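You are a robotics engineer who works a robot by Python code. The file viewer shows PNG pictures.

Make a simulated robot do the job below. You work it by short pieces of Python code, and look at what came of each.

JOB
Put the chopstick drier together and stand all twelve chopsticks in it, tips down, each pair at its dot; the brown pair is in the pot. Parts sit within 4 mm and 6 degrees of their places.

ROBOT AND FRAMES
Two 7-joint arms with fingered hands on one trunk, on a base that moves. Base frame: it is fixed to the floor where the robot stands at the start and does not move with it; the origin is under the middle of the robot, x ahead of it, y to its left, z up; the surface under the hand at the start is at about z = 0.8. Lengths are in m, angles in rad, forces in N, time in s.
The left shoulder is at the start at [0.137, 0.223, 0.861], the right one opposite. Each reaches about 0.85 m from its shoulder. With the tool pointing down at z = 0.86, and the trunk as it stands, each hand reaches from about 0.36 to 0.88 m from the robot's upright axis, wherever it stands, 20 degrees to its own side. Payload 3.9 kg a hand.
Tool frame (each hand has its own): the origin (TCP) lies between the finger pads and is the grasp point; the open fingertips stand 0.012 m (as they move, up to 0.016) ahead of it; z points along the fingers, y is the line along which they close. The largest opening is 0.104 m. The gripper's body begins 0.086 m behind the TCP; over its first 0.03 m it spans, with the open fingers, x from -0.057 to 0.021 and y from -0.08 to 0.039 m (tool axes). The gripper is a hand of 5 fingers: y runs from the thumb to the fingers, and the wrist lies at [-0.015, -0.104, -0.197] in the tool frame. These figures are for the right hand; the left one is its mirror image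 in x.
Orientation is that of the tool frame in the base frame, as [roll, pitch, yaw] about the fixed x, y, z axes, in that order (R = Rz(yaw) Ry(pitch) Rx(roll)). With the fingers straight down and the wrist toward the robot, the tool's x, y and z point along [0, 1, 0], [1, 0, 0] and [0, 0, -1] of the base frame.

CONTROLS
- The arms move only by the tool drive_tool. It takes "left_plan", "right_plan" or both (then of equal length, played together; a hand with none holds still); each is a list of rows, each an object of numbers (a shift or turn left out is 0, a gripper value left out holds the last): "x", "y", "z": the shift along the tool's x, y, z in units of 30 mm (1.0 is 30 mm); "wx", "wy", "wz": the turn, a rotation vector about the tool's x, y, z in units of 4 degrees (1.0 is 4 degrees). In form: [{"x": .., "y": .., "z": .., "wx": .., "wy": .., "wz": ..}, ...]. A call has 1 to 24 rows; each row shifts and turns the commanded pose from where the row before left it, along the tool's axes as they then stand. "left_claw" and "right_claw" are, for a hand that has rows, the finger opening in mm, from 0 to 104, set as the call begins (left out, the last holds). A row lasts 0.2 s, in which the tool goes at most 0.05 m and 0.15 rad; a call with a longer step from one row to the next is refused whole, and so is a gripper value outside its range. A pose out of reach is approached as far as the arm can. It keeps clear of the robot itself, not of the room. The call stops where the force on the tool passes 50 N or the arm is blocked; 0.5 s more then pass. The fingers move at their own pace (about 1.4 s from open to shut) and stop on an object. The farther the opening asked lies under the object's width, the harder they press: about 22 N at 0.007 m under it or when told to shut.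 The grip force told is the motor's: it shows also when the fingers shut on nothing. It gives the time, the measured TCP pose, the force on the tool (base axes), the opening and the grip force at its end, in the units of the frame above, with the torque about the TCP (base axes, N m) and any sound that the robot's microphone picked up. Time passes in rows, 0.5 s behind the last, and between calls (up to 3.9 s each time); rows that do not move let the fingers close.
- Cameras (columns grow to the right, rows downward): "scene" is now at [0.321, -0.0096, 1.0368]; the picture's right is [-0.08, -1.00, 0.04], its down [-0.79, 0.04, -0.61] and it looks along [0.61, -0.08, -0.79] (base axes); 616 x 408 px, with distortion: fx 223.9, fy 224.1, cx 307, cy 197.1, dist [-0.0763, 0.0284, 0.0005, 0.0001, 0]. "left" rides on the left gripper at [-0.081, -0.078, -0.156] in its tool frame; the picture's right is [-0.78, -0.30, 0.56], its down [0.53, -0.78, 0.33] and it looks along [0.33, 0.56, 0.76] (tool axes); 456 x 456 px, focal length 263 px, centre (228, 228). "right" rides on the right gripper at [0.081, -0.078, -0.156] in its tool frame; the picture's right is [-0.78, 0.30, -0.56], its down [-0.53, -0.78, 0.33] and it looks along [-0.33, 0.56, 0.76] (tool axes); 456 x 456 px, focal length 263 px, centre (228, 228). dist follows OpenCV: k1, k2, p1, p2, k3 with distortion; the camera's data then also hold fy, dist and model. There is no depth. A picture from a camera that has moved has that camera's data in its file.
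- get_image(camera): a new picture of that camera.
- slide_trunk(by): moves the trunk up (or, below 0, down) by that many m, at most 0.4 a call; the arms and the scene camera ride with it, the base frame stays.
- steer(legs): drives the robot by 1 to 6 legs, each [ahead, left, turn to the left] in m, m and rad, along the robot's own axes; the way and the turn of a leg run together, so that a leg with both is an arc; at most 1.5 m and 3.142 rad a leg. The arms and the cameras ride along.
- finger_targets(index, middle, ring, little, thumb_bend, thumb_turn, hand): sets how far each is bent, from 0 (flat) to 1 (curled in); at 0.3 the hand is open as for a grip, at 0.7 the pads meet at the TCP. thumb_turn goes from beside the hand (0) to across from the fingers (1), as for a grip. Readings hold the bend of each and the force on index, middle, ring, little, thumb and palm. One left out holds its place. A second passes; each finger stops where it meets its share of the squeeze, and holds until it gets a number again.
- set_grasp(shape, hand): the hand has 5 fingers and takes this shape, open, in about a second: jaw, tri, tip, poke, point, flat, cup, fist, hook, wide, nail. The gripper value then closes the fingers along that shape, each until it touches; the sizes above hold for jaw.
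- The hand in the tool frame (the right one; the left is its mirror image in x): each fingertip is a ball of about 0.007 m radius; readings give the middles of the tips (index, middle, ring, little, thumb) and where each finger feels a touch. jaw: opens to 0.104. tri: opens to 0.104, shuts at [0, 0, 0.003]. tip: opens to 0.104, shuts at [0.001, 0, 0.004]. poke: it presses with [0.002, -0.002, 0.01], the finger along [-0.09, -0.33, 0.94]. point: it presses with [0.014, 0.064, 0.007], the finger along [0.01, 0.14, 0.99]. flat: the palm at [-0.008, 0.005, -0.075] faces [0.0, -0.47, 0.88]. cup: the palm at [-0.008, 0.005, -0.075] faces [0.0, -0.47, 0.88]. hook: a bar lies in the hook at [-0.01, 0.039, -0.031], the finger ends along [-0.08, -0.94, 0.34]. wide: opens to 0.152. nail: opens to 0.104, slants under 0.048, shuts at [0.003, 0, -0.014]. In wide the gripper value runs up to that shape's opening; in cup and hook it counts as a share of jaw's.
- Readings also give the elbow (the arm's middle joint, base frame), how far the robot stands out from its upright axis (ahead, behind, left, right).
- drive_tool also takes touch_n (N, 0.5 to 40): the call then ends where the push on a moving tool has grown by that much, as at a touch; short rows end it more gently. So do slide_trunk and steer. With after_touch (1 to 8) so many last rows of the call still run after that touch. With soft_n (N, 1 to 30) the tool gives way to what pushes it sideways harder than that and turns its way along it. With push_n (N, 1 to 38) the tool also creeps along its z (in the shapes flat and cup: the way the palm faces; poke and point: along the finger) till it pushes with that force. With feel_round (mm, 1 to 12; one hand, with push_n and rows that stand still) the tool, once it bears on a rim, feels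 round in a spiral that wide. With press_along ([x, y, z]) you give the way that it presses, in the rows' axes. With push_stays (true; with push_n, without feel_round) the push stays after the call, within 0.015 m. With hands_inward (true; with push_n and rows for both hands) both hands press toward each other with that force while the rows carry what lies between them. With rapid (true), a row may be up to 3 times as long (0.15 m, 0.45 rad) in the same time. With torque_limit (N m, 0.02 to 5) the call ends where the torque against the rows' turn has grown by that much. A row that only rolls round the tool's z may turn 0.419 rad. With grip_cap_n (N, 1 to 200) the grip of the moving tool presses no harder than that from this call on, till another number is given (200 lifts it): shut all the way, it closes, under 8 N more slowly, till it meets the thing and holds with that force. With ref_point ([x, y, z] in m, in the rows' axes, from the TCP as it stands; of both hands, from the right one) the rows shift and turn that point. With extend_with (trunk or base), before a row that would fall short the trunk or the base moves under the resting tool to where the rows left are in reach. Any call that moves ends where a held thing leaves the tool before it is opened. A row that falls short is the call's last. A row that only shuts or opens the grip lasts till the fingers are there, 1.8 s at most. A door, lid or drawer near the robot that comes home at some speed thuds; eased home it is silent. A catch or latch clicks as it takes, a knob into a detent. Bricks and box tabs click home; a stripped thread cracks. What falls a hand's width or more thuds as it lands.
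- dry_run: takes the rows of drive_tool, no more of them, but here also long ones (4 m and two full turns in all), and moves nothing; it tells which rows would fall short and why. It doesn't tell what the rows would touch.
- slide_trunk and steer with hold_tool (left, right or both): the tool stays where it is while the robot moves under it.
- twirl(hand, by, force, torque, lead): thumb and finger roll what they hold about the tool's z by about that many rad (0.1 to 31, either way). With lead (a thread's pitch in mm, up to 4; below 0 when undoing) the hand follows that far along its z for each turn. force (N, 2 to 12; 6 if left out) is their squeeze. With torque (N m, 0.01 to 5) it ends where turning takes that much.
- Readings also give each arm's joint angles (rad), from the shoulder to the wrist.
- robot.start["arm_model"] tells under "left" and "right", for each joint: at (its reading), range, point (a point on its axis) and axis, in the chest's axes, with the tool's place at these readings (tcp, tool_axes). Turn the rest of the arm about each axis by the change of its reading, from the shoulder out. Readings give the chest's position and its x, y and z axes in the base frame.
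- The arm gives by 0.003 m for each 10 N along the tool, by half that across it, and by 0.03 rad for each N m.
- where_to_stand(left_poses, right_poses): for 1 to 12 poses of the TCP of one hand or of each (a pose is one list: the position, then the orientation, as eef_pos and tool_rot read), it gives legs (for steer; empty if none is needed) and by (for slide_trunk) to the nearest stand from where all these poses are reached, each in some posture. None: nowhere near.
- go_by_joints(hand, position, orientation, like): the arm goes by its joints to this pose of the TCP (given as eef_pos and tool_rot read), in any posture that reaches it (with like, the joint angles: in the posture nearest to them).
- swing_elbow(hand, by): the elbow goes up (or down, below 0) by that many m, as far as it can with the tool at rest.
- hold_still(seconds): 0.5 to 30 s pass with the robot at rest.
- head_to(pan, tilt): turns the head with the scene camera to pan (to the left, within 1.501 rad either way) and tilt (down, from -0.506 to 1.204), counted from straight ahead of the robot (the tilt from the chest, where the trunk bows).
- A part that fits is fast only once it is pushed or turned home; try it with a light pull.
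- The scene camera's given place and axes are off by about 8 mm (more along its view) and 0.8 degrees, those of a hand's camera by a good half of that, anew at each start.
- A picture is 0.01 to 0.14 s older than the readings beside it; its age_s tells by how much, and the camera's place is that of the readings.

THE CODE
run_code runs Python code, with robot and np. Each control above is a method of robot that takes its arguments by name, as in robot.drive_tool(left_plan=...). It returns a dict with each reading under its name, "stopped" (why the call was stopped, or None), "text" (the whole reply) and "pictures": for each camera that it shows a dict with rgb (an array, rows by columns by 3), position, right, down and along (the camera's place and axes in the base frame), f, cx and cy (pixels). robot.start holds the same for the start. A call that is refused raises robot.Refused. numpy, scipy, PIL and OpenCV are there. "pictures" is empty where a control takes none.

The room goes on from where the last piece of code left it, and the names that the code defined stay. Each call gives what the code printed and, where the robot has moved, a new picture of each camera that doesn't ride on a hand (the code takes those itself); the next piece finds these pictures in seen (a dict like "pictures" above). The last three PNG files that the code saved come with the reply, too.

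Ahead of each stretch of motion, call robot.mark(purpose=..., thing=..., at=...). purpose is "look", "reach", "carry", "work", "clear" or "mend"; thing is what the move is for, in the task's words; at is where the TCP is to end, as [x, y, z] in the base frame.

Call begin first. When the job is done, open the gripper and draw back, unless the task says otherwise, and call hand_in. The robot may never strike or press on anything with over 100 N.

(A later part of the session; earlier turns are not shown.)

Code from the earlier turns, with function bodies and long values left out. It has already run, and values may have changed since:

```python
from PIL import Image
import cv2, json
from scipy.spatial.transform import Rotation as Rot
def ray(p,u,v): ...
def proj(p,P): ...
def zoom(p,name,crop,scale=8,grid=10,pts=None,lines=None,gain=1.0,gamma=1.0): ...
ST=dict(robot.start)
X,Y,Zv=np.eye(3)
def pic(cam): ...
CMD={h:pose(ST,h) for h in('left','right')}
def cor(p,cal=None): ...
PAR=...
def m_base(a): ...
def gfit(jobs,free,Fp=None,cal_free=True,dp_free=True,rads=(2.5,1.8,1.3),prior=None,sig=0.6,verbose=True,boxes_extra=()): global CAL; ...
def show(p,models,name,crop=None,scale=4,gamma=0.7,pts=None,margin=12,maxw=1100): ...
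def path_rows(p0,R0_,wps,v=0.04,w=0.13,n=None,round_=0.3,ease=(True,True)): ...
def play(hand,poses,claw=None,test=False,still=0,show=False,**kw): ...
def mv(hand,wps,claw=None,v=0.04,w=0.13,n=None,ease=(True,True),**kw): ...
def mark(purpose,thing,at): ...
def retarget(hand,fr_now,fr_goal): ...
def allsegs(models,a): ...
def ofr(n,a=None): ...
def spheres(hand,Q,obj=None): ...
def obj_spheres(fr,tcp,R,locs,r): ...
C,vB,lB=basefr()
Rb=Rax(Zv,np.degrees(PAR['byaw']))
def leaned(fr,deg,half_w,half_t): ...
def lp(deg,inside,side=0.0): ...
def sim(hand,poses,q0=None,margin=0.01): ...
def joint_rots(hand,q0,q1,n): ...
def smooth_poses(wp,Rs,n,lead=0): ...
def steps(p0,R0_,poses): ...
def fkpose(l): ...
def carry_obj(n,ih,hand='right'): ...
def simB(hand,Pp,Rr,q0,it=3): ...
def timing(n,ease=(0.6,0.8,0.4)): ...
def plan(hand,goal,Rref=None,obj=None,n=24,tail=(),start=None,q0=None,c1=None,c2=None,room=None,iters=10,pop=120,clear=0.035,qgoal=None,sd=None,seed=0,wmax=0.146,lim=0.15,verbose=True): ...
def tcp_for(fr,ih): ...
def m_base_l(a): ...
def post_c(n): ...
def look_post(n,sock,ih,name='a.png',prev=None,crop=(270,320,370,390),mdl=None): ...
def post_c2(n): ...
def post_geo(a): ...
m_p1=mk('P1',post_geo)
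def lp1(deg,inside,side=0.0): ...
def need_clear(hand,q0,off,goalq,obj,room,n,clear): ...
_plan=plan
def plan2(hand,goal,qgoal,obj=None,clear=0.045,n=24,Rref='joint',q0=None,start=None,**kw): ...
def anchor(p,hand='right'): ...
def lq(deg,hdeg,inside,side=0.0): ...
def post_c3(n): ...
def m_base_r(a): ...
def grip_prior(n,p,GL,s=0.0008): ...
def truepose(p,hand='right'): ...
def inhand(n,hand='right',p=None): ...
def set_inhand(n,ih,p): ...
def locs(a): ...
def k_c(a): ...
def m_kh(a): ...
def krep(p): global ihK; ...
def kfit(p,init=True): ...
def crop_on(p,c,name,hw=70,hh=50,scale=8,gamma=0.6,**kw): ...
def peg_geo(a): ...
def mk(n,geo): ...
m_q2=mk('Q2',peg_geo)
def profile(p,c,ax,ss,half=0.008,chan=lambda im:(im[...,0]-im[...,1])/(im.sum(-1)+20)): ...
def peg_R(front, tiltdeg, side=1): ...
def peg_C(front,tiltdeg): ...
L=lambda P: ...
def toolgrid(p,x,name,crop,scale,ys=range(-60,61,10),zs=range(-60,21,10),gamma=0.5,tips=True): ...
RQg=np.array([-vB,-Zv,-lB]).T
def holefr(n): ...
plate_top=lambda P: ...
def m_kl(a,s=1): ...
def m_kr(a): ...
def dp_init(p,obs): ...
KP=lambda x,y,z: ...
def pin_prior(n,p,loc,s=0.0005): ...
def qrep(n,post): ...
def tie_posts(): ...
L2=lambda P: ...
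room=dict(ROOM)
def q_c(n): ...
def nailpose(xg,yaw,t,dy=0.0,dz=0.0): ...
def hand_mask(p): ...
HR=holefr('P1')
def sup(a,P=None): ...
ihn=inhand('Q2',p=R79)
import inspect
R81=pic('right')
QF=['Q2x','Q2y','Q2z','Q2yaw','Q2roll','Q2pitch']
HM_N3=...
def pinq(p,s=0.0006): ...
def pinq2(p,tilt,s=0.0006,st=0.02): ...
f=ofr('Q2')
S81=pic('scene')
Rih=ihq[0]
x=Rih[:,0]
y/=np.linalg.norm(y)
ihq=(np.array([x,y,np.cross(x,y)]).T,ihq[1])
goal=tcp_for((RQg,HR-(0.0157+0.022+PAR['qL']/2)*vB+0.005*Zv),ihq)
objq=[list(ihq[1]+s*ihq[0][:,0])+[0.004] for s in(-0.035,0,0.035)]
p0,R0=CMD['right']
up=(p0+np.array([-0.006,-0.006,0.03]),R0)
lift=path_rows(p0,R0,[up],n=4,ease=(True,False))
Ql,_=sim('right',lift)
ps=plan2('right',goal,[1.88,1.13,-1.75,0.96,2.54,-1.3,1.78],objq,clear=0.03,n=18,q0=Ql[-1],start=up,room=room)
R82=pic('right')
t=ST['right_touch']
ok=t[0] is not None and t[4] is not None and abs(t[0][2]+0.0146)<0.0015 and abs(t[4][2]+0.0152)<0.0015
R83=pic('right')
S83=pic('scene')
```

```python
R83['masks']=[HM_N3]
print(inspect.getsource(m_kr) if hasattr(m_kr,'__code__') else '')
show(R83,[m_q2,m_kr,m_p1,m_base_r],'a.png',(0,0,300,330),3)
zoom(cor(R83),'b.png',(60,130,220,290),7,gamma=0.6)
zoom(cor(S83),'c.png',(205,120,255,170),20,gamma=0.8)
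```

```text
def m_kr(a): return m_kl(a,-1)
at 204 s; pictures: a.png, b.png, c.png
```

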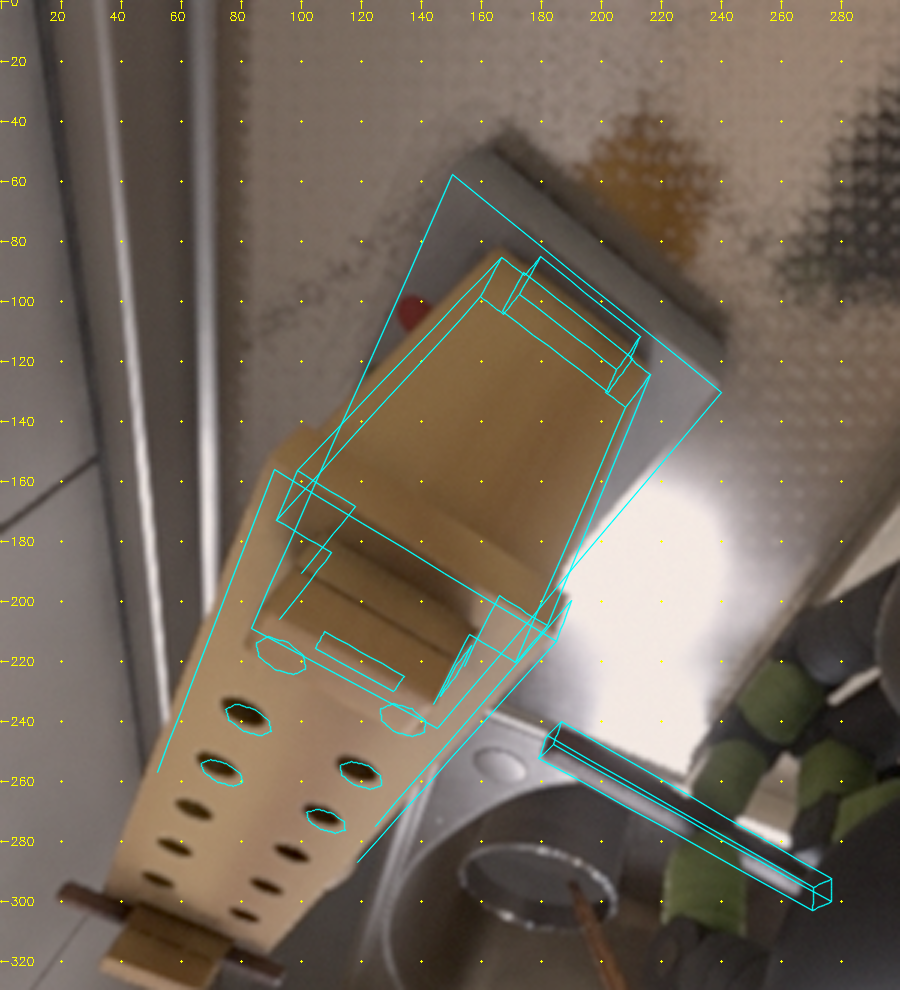

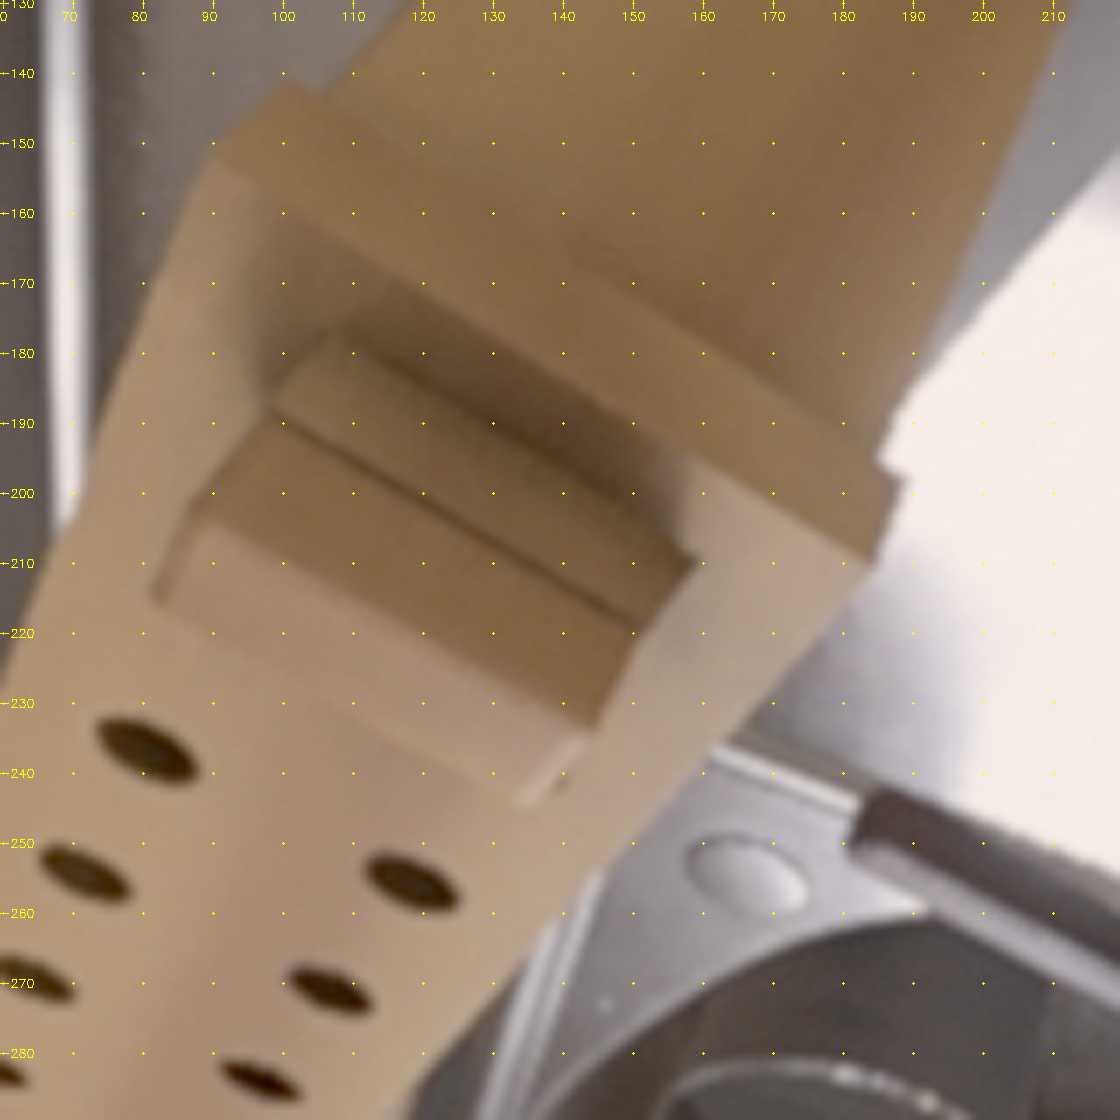

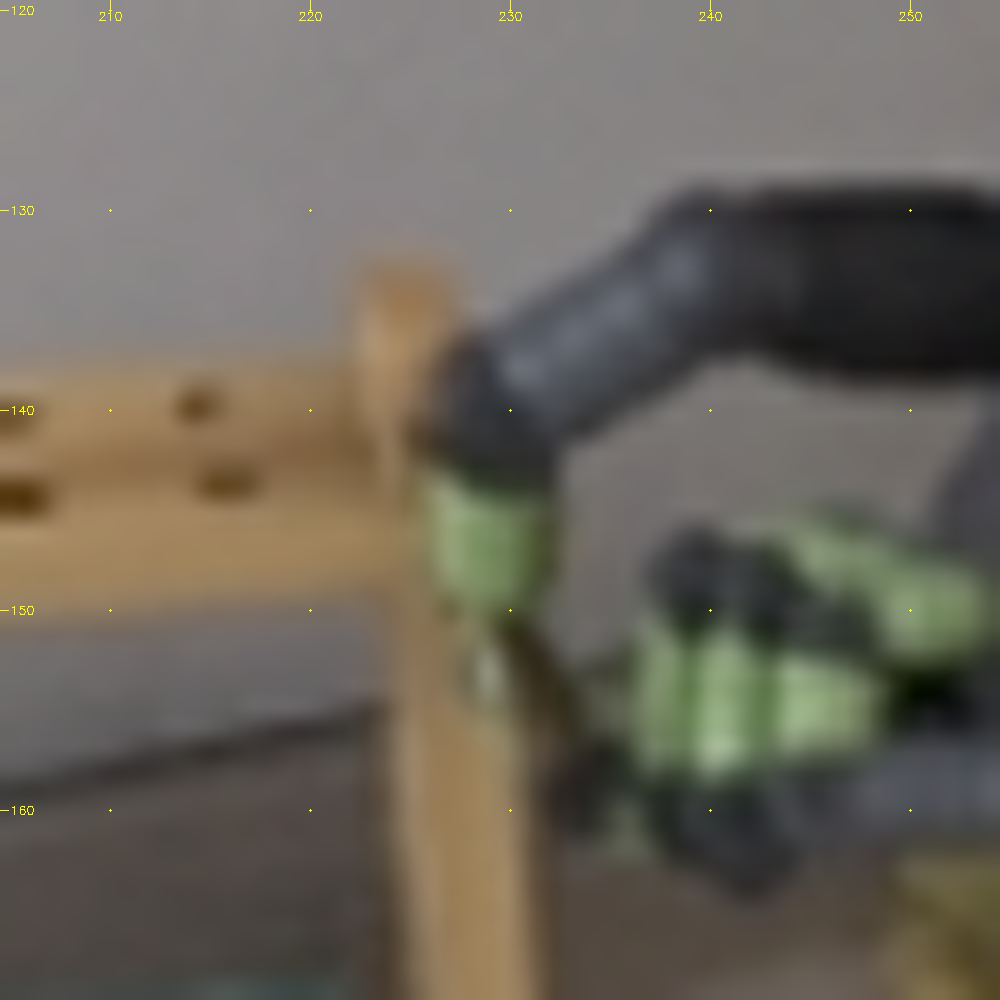

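```python
hole=lambda col,row: KP(row*PAR['kR']/2,(2.5-col)*PAR['kP'],PAR['kT']/2)
print(proj(cor(R83),[hole(4,1),hole(3,1),hole(4,-1),hole(3,-1),KP(PAR['kW']/2,-PAR['kL']/2,PAR['kT']/2),KP(-PAR['kW']/2,-PAR['kL']/2,PAR['kT']/2)]).round(1))
dp_init(R83,[(hole(4,1),(80.5,237)),(hole(3,1),(71.7,254.6)),(hole(4,-1),(118.3,255.6)),(hole(3,-1),(106.6,271)),(KP(PAR['kW']/2,-PAR['kL']/2,PAR['kT']/2),(90,152)),(KP(-PAR['kW']/2,-PAR['kL']/2,PAR['kT']/2),(184,210))])
gfit([(R83,[m_kr,m_p1,m_base_r])],[],cal_free=False,dp_free=True,rads=(2,1.5,1.5))
set_inhand('Q2',ihq,R83)
gfit([(R83,[m_q2])],QF,cal_free=False,dp_free=False,rads=(2,1.5),prior=pinq2(R83,ihq[0][2,0],st=0.03))
ih2=inhand('Q2',p=R83); print(ih2[0].round(3),ih2[1]*1e3)
qrep('Q2','P1')
show(R83,[m_q2,m_kr,m_p1,m_base_r],'a.png',(60,130,290,320),5)
```

```text
[[ 82.4 239.6]
 [ 73.6 257.2]
 [119.9 258. ]
 [108.2 273.3]
 [ 90.9 156. ]
 [184.8 213.3]]
[-0.8979  1.2407  0.9384 -1.2584  0.2676  4.155 ]

edges n/median|r| [(186, 0.34)]
dp [[-0.6, 2.3, -1.0, 1.8, 3.5, 2.8]]
Q2x=0.7247(0.4) Q2y=-0.1538(0.7) Q2z=0.9736(0.5) Q2yaw=0.0074(25.1) Q2roll=-0.1169(27.1) Q2pitch=-0.0079(19.9)
edges n/median|r| [(53, 0.21)]
[[-0.999  0.05   0.017]
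 [ 0.051  0.994  0.093]
 [-0.012  0.094 -0.995]] [  7.9982  -1.0036 -14.1174]
tip [-39.6   1.2   5.4] rear [-113.9    0.7    4.5] rot [-6.9 -0.8  0.3]
at 204 s; pictures: a.png
```

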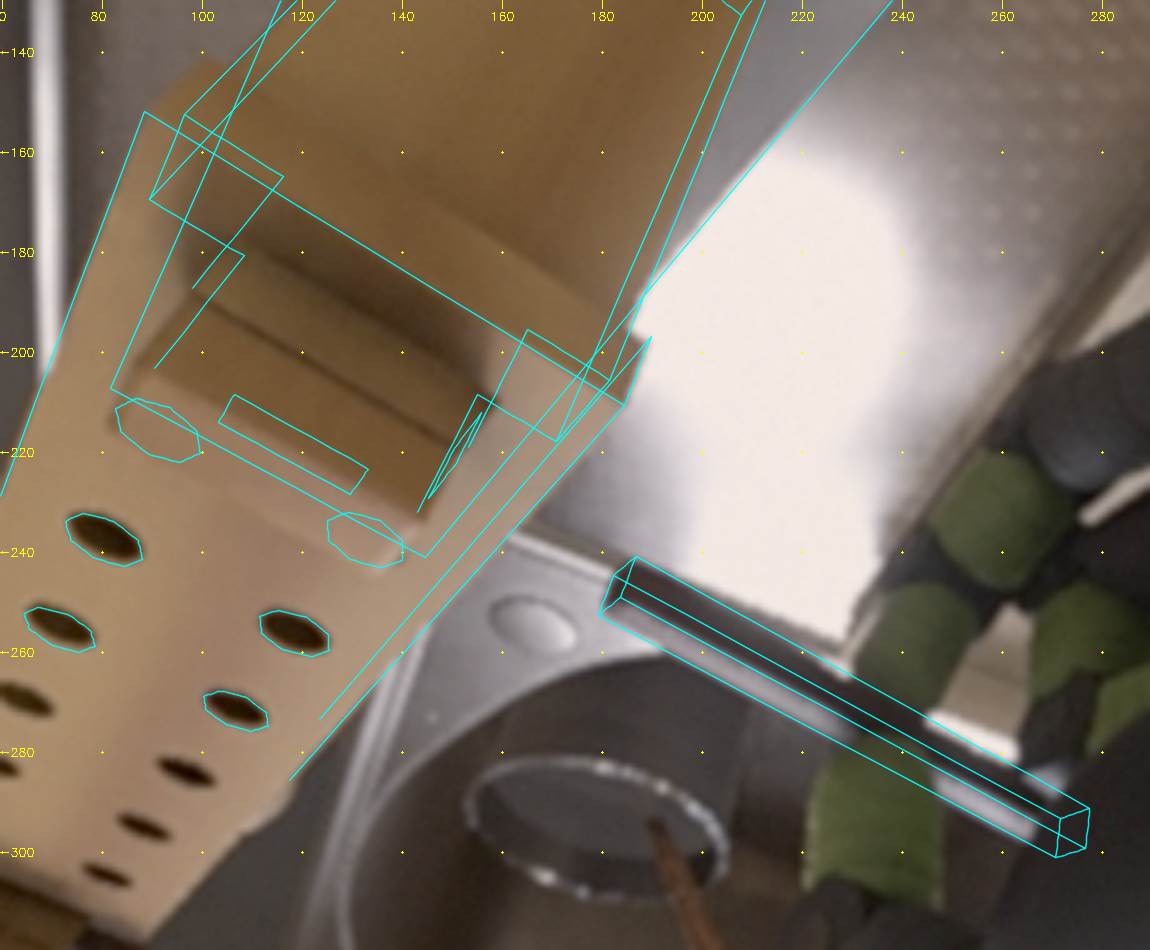

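```python
def rel_to_K(P): Rk,tk=ofr('K'); return (Rk.T@(P-tk)*1e3).round(1)
q=cor(R83); Rk,tk=ofr('K')
def on_plane(q,u,v,P0,n):
    o,d=ray(q,u,v); return o+d*((P0-o)@n)/(d@n)
top=KP(0,0,PAR['kT']/2)
for uv in[(107,177.3),(158.8,210)]:
    print('base corner on plate top',rel_to_K(on_plane(q,*uv,top,Rk[:,2])))
y0=KP(0,-0.0993-PAR['pT']/2,0)
for uv in[(98,188.2),(150.5,219.3),(87,202.5),(144.5,234)]:
    print('on outer face',rel_to_K(on_plane(q,*uv,y0,Rk[:,1])))
T=lambda x,y,z:KP(x*1e-3,y*1e-3,z*1e-3)
w=PAR['puW']*500; yo=-99.3-PAR['pT']*500; yi=-99.3+PAR['pT']*500; zt=PAR['kT']*500; zh=-zt+PAR['phz']*1e3+PAR['phH']*500; ztop=-zt+PAR['puH']*1e3
print(w,yo,yi,zt,zh,ztop)
ls=[(T(-w,yo,zt),T(w,yo,zt)),(T(-w,yo,zt),T(-w,yo,ztop-3)),(T(w,yo,zt),T(w,yo,ztop-3)),(T(-w,yo,zh),T(w,yo,zh)),(T(-w,yi,zt),T(-w,yi,ztop-3)),(T(-w,yo,zt),T(-w,yi,zt)),(T(-w,yo,ztop),T(w,yo,ztop)),(T(-w,yi,ztop),T(w,yi,ztop))]
zoom(q,'a.png',(70,160,190,260),9,gamma=0.6,lines=ls)
im=R83['rgb'][160:260,70:190].astype(float); im=np.clip((im-60)/(190-60),0,1)*255
Image.fromarray(cv2.resize(im.astype(np.uint8),None,fx=9,fy=9,interpolation=cv2.INTER_CUBIC)).save('b.png')
```

```text
base corner on plate top [  15.3 -107.2    6.2]
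base corner on plate top [ -16.3 -105.8    6.2]
on outer face [  15.5 -106.5   15.3]
on outer face [ -14.4 -106.5   16. ]
on outer face [  15.3 -106.5   26.5]
on outer face [ -15.  -106.5   26.7]
15.714758897759136 -106.52074688964903 -92.07925311035096 6.231749375771065 14.92213696750045 26.08423065142381
at 204 s; pictures: a.png, b.png
```

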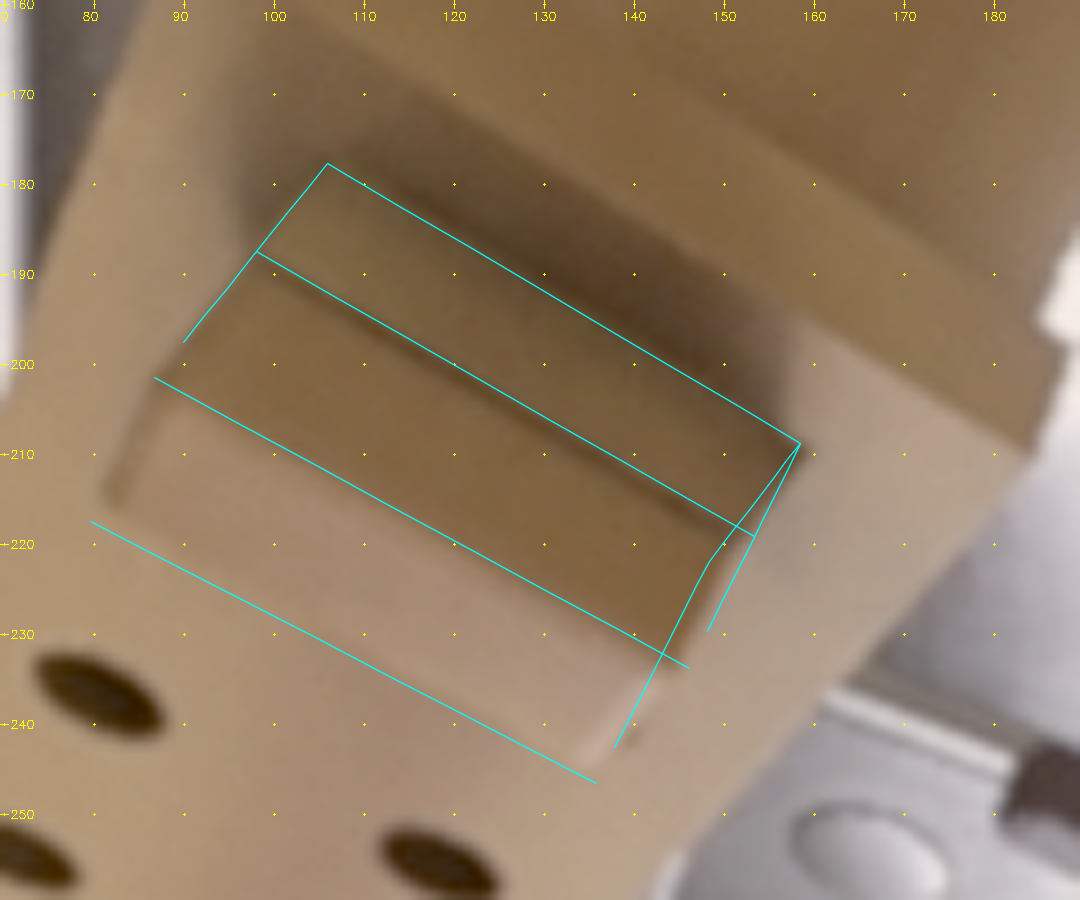

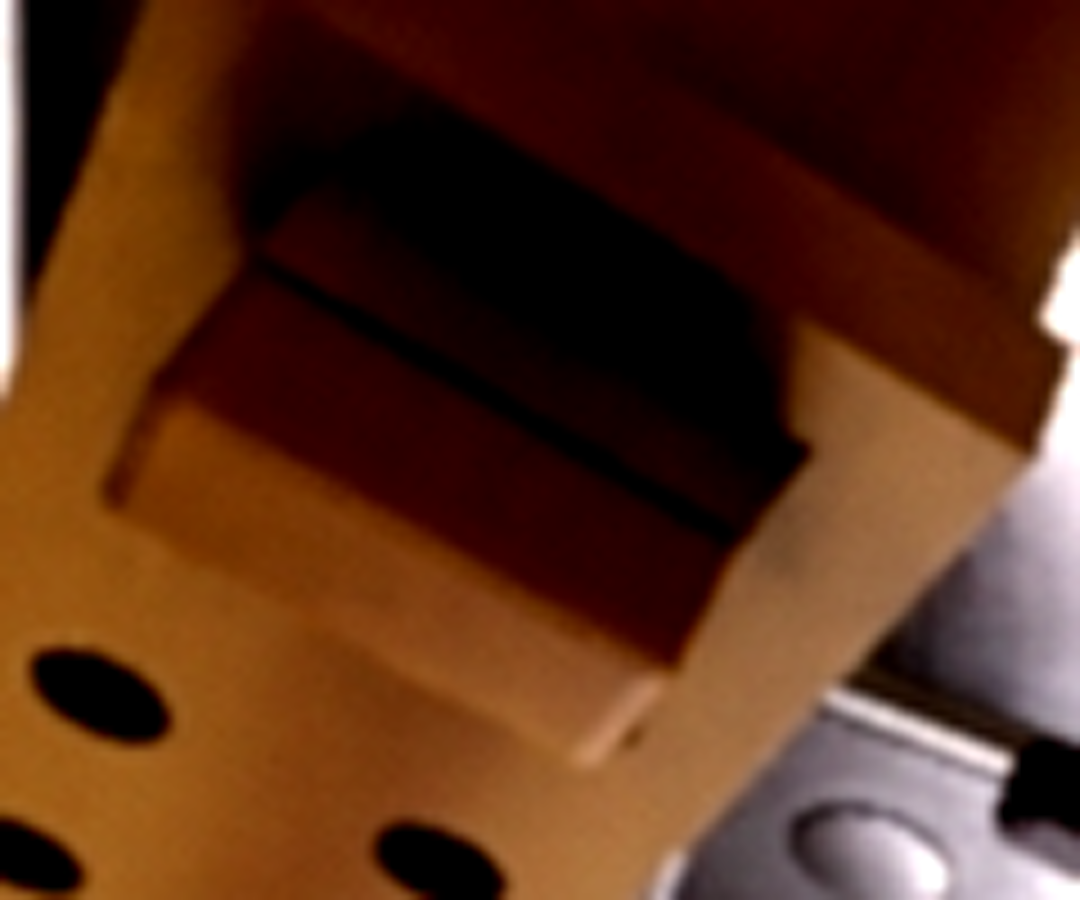

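```python
HR=KP(0,-0.0993,PAR['kT']/2+0.003); print(HR, holefr('P1'))
def qrep2(n='Q2'):
    f=ofr(n); Rk,tk=ofr('K')
    print('tip',(Rk.T@(f[1]-PAR['qL']/2*f[0][:,0]-HR)*1e3).round(1),'rear',(Rk.T@(f[1]+PAR['qL']/2*f[0][:,0]-HR)*1e3).round(1),'rot',np.degrees(Rb.T@Rot.from_matrix(f[0]@RQg.T).as_rotvec()).round(1))
qrep2()
x=ih2[0][:,0]*0.5+ihq[0][:,0]*0.5; x/=np.linalg.norm(x); y=np.array([0,np.cos(np.radians(7)),np.sin(np.radians(7))]); y-=x*(y@x); y/=np.linalg.norm(y)
ihq=(np.array([x,y,np.cross(x,y)]).T,ih2[1]); set_inhand('Q2',ihq,R83); qrep2()
cmd_off=CMD['right'][0]-truepose(R83)[0]; print(cmd_off)
Rk,tk=ofr('K'); RQ2=Rk@np.array([[-1,0,0],[0,0,-1],[0,-1,0]]).T; print(np.degrees(Rot.from_matrix(RQ2@RQg.T).as_rotvec()))
g=retarget('right',ofr('Q2'),(RQ2,HR-(0.0195+PAR['qL']/2)*Rk[:,0]+0.001*Zv))
mark('carry','second peg',g[0])
d=mv('right',[g],n=5,touch_n=2.0)
R84=pic('right'); S84=pic('scene'); R84['masks']=[HM_N3]; R84['dp']=R83['dp'].copy()
set_inhand('Q2',ihq,R84); qrep2()
show(R84,[m_q2,m_kr,m_base_r],'a.png',(80,130,310,320),5)
zoom(cor(S84),'c.png',(205,120,255,170),20,gamma=0.8)
```

```text
[ 0.8011 -0.1608  0.9687] [ 0.8011 -0.1609  0.9701]
tip [-39.5   1.3   5.6] rear [-113.8    1.     4.9] rot [-6.9 -0.8  0.3]
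tip [-39.5   1.1   5.3] rear [-113.8    1.1    5.3] rot [-5.2 -0.3  0.1]
[ 0.0016 -0.001  -0.0005]
[ 0.1847 -0.2656  0.1395]
t 205.5 stopped None pos [ 0.7413 -0.1438  0.9661] err [ 0.0019 -0.001  -0.0004] rot err [ 0.001 -0.002  0.001] F [0.4, -0.3, 0.3] T [0.01, 0.02, 0.01] open 0.0028 grip 7.0
   q [1.707, 1.105, -1.381, 1.012, 2.22, -1.391, 1.983] elbow [0.4187, -0.4033, 1.0564] ff [5.3, 0.0, 0.0, 0.0, 5.5, 0.0]
   >> right joints allow a turn about the tool's z of: [0.524, -1.222]
tip [-17.7   1.3   0.3] rear [-92.    1.    0.2] rot [ 0.6 -0.4  0.4]
at 205 s; pictures: scene, a.png, c.png
```

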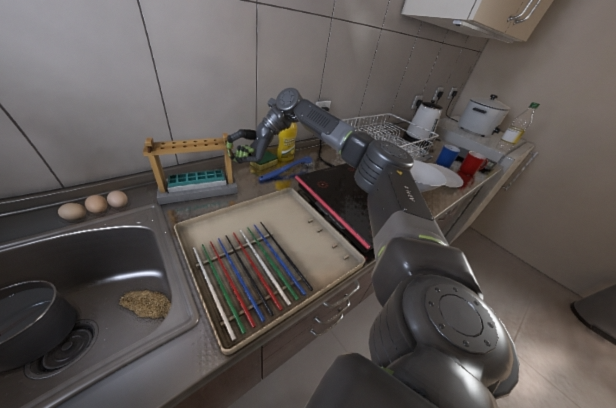

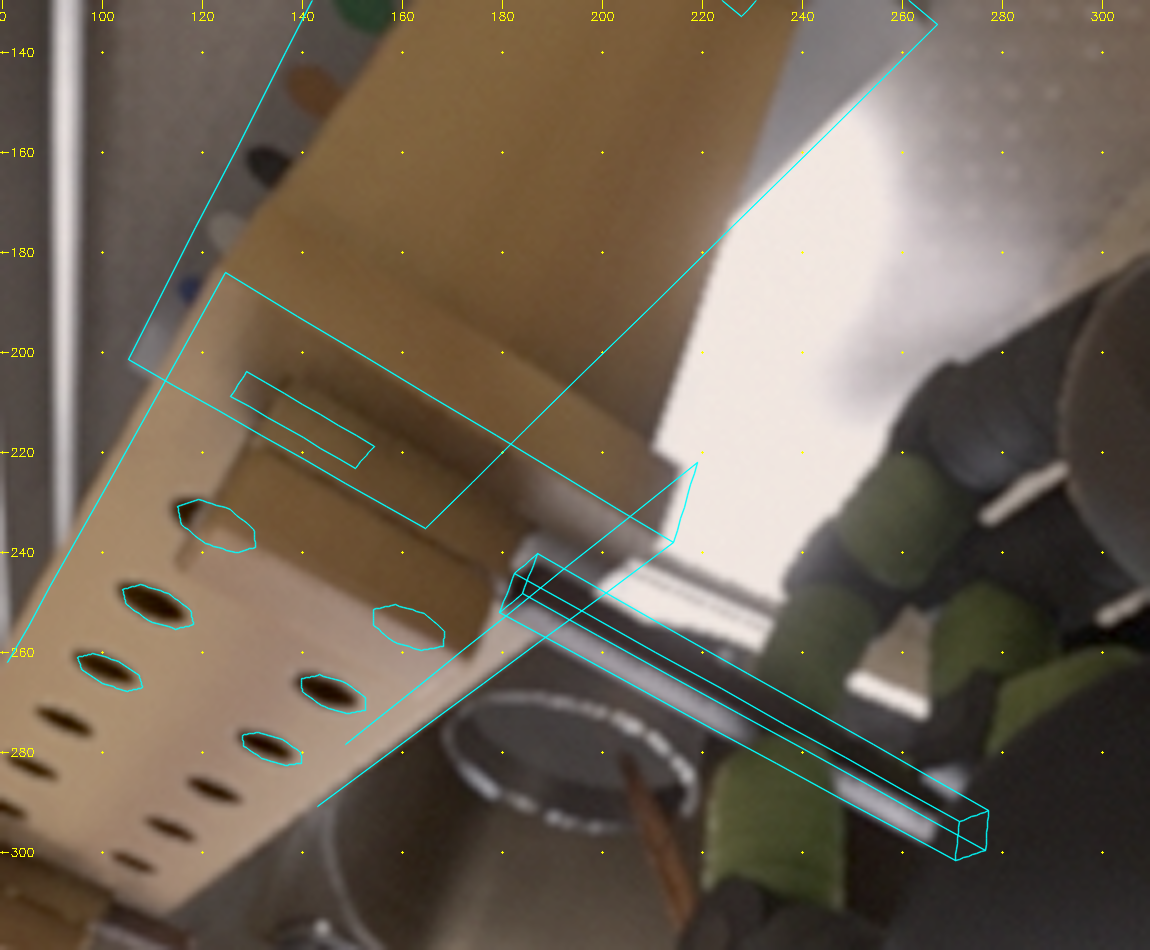

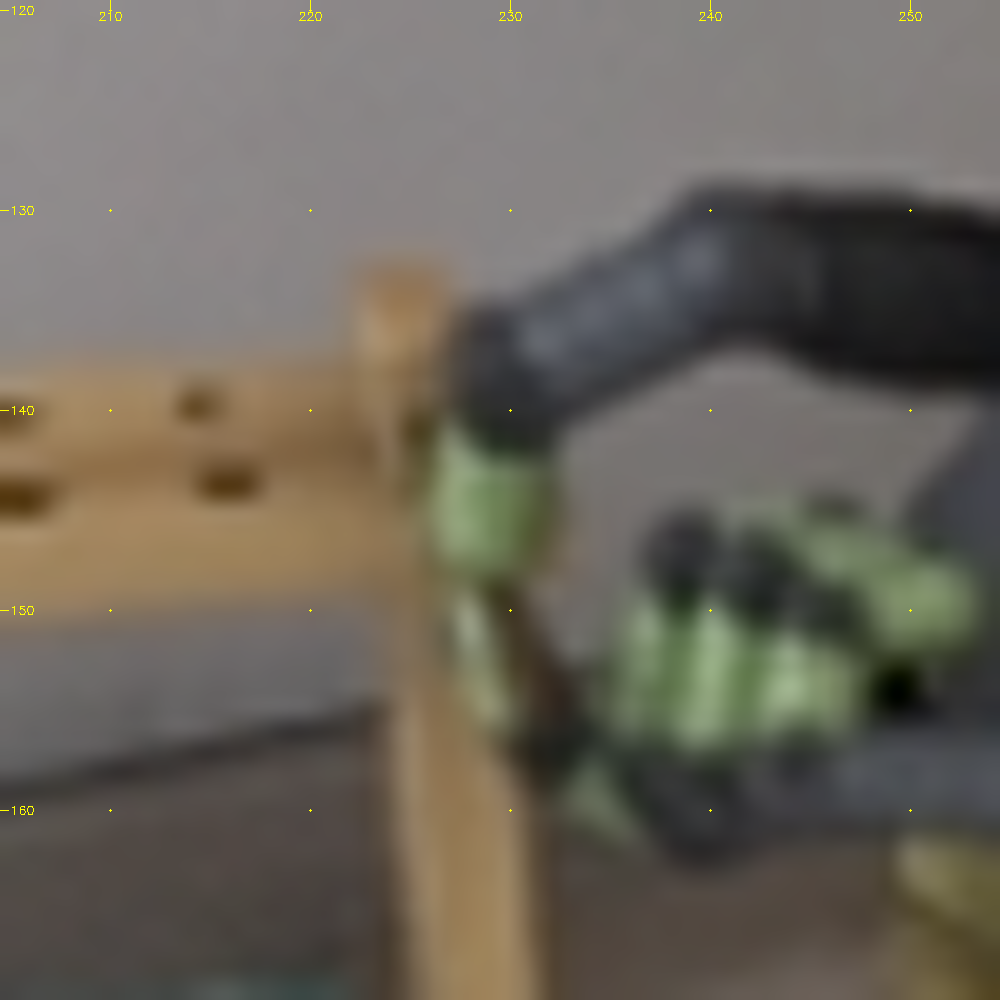

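```python
gfit([(R84,[m_kr,m_p1,m_base_r])],[],cal_free=False,dp_free=True,rads=(2,1.5,1.5))
set_inhand('Q2',ihq,R84); qrep2()
gfit([(R84,[m_q2])],QF,cal_free=False,dp_free=False,rads=(1.5,1.5),prior=pinq2(R84,ihq[0][2,0],st=0.03)); qrep2()
ih3=inhand('Q2',p=R84); print(ih3[0].round(3),ih3[1]*1e3, ST['right_touch'])
zh=6.23+8.6
ls=[(T(-w,yo,zt),T(w,yo,zt)),(T(-w,yo,zt),T(-w,yo,ztop-3)),(T(w,yo,zt),T(w,yo,ztop-3)),(T(-w,yo,zh),T(w,yo,zh)),(T(-w,yi,zt),T(-w,yi,ztop-3)),(T(-w,yo,zt),T(-w,yi,zt)),(T(-w,yo,ztop),T(w,yo,ztop)),(T(-w,yi,ztop),T(w,yi,ztop))]
zoom(cor(R84),'a.png',(110,190,230,290),9,gamma=0.6,lines=ls+list(allsegs([m_q2,m_kr],PAR)))
zoom(cor(R84),'b.png',(110,190,230,290),9,gamma=0.6,grid=0)
```

```text
edges n/median|r| [(211, 0.38)]
dp [[-2.3, 1.5, -0.8, 1.6, 2.5, 0.4]]
tip [-18.9   0.4   0.5] rear [-93.2   0.3   0.3] rot [ 0.6 -0.4  0.2]
Q2x=0.7450(0.4) Q2y=-0.1566(0.8) Q2z=0.9692(0.5) Q2yaw=0.0079(24.8) Q2roll=-0.0111(27.1) Q2pitch=-0.0077(16.1)
edges n/median|r| [(54, 0.22)]
tip [-19.1   0.2   1.2] rear [-93.4  -0.6   0.4] rot [-0.  -0.9  0.7]
[[-0.999  0.049  0.023]
 [ 0.051  0.992  0.111]
 [-0.017  0.112 -0.994]] [  7.8359  -1.382  -14.7188] [[0.0037, 0.0019, -0.0147], None, None, None, [0.0027, -0.0052, -0.0145]]
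at 205 s; pictures: a.png, b.png
```

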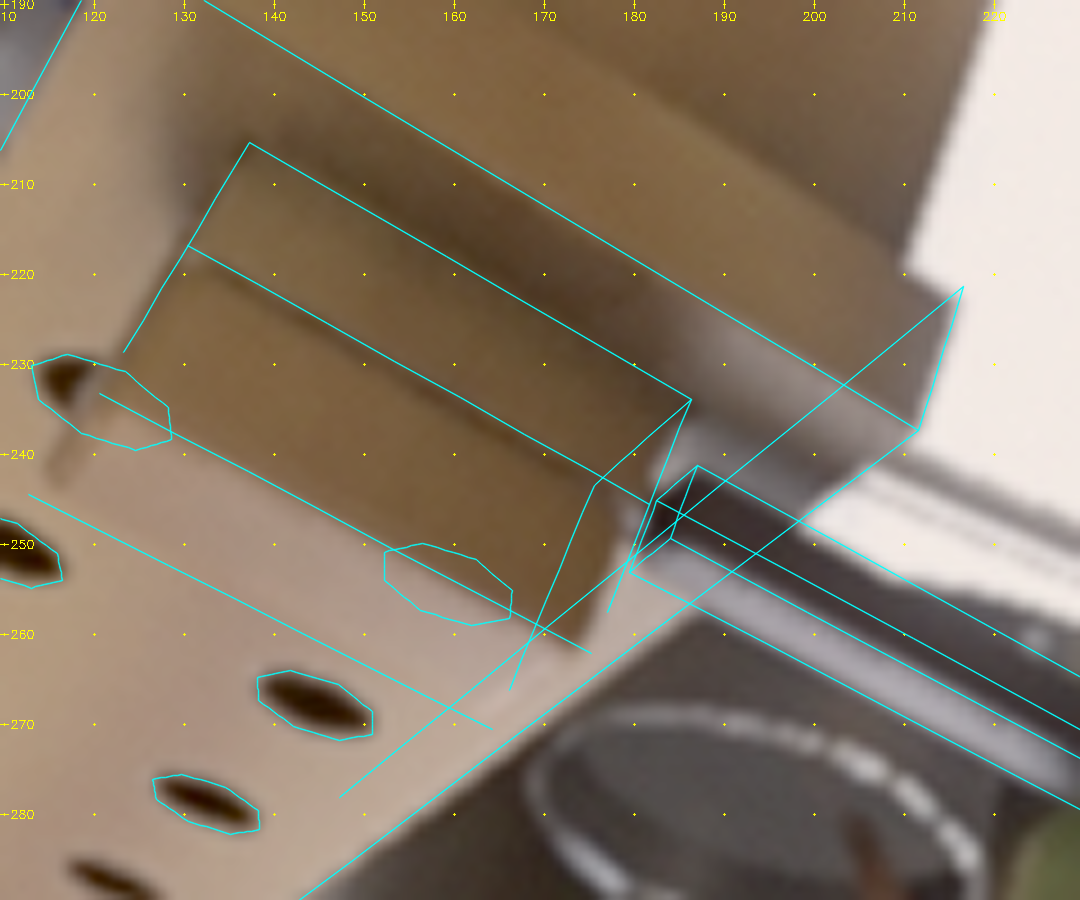

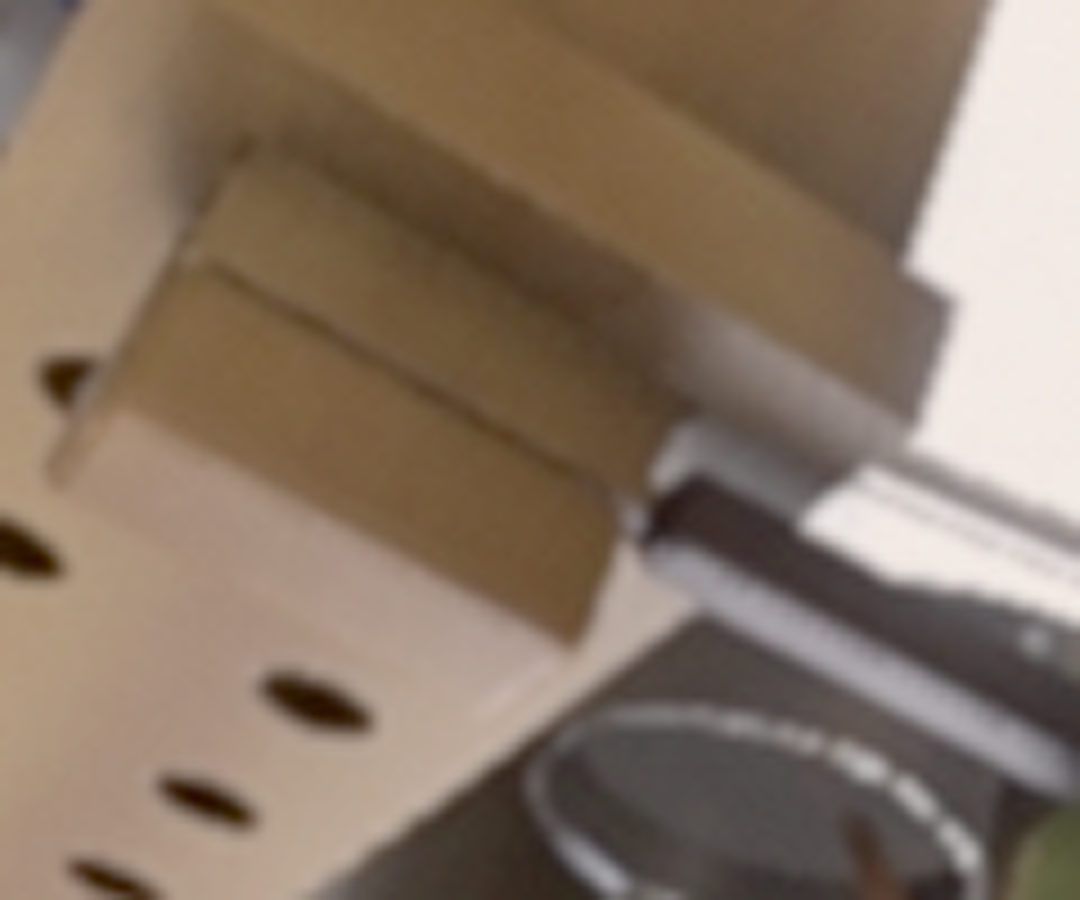

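```python
p0,R0=CMD['right']; u=Rk[:,0]
mark('work','second peg',p0+0.025*u)
ps_=[(p0+s*1e-3*u-0.0002*Rk[:,1],R0) for s in(1.5,3.2,5,7,9,11)]
d=play('right',ps_,touch_n=1.5)
print(ST['right_touch'],ST['right_fingertips'][0],ST['right_fingertips'][4])
R85=pic('right'); R85['masks']=[HM_N3]; R85['dp']=R84['dp'].copy()
set_inhand('Q2',ihq,R85)
gfit([(R85,[m_kr,m_p1,m_base_r])],[],cal_free=False,dp_free=True,rads=(3,2,1.5,1.5))
set_inhand('Q2',ihq,R85); qrep2()
show(R85,[m_q2,m_kr],'a.png',(110,180,300,320),6)
zoom(cor(R85),'b.png',(110,180,300,320),6,gamma=0.6,grid=0)
```

```text
t 207.0 stopped None pos [ 0.7498 -0.1443  0.9675] err [-0.0006 -0.0004  0.001 ] rot err [-0.    -0.002  0.   ] F [-0.9, 0.0, 0.0] T [0.01, 0.01, -0.03] open 0.0028 grip 7.0
   q [1.714, 1.061, -1.375, 0.925, 2.217, -1.422, 1.95] elbow [0.4276, -0.3905, 1.0552] ff [5.4, 0.1, 0.1, 0.0, 5.6, 0.0]
   >> right joints allow a turn about the tool's z of: [0.349, -1.396]
[[0.0028, 0.0017, -0.0139], None, None, None, [0.0035, -0.0049, -0.0143]] [0.0048, 0.0066, -0.0138] [0.0029, -0.0103, -0.0155]

edges n/median|r| [(105, 0.54)]
dp [[-2.8, 1.8, -2.1, 4.8, 0.4, 1.4]]
tip [-9.9 -0.2 -0.8] rear [-84.2  -0.4  -1.2] rot [ 0.7 -0.6  0.3]
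at 207 s; pictures: scene, a.png, b.png
```

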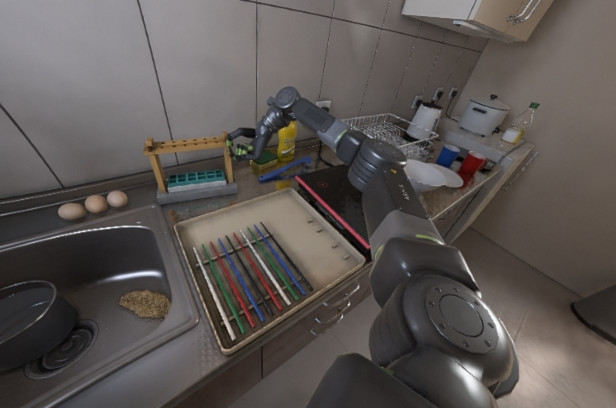

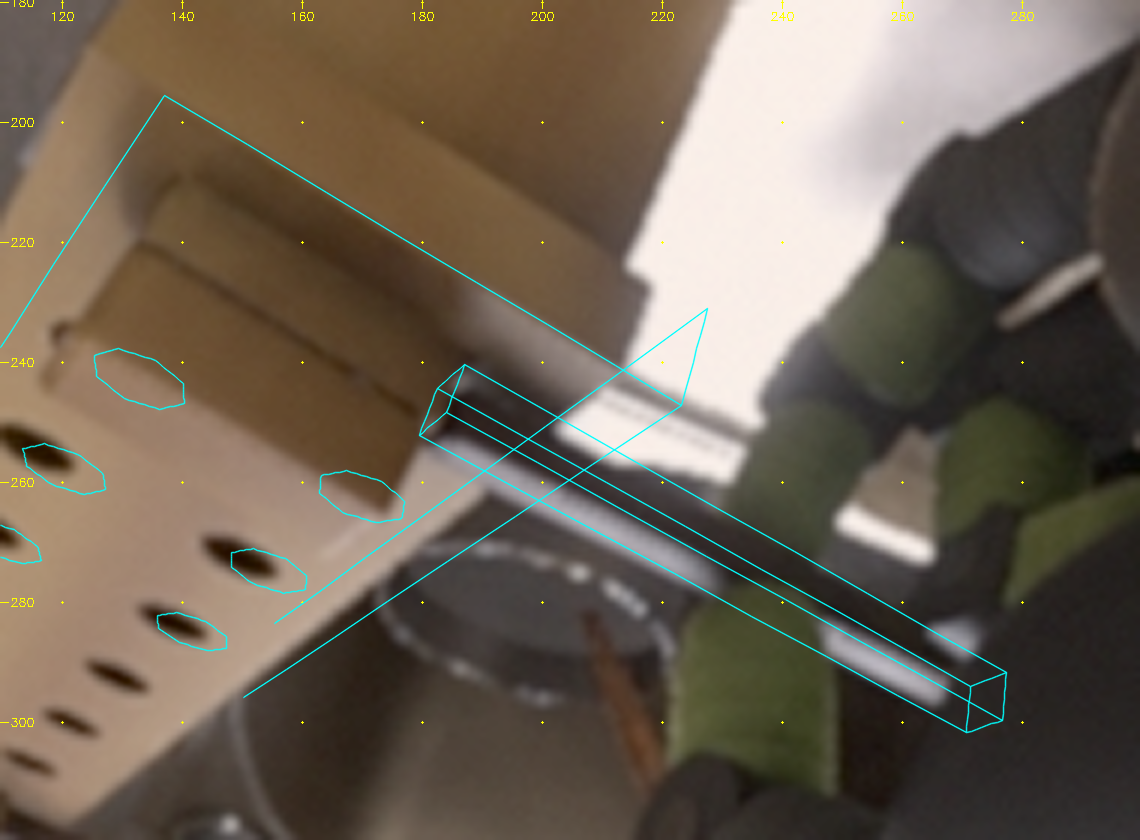

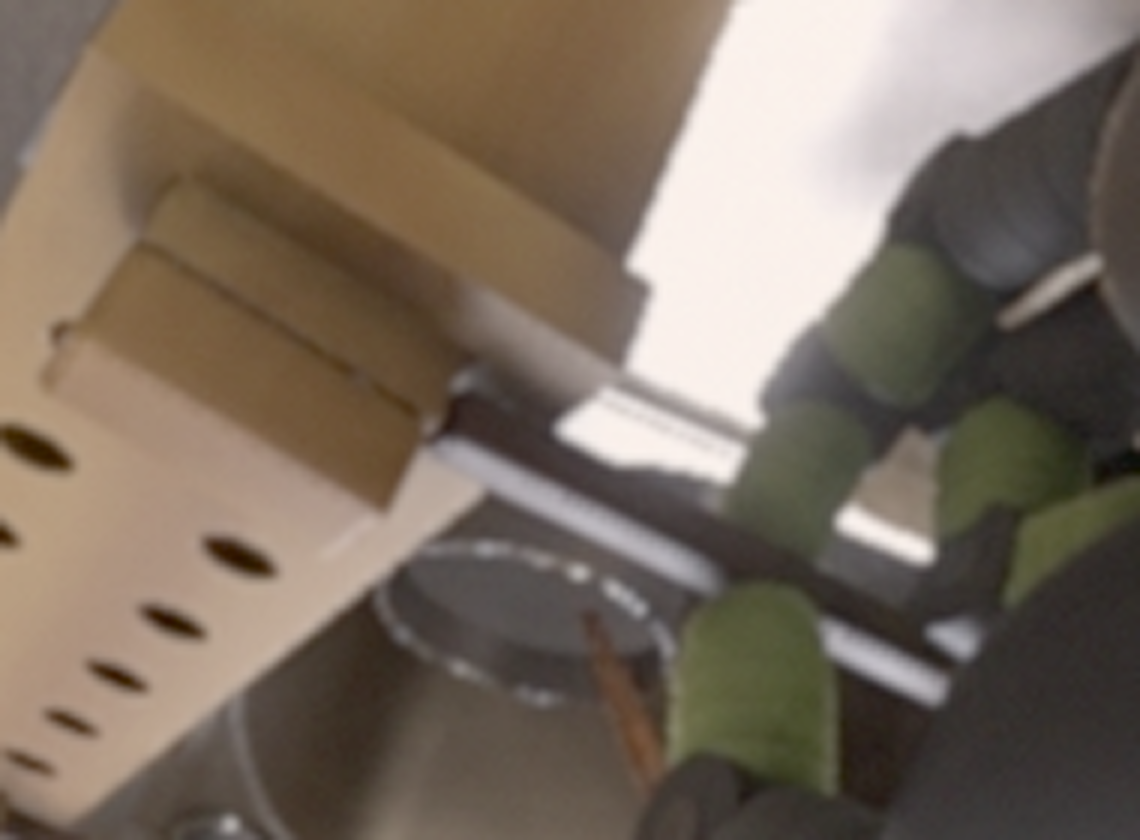

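```python
R85['dp']=R84['dp'].copy()
S85=pic('scene')
show(R85,[m_kr,m_base_r,m_p1],'a.png',(60,30,330,330),3)
show(R84,[m_kr,m_base_r,m_p1],'b.png',(60,30,330,330),3)
a=zoom(cor(S84),None,(135,125,245,210),9,grid=0); b=zoom(cor(S85),None,(135,125,245,210),9,grid=0)
Image.fromarray(np.concatenate([a,b],0)).save('c.png')
```

```text
at 207 s; pictures: a.png, b.png, c.png
```

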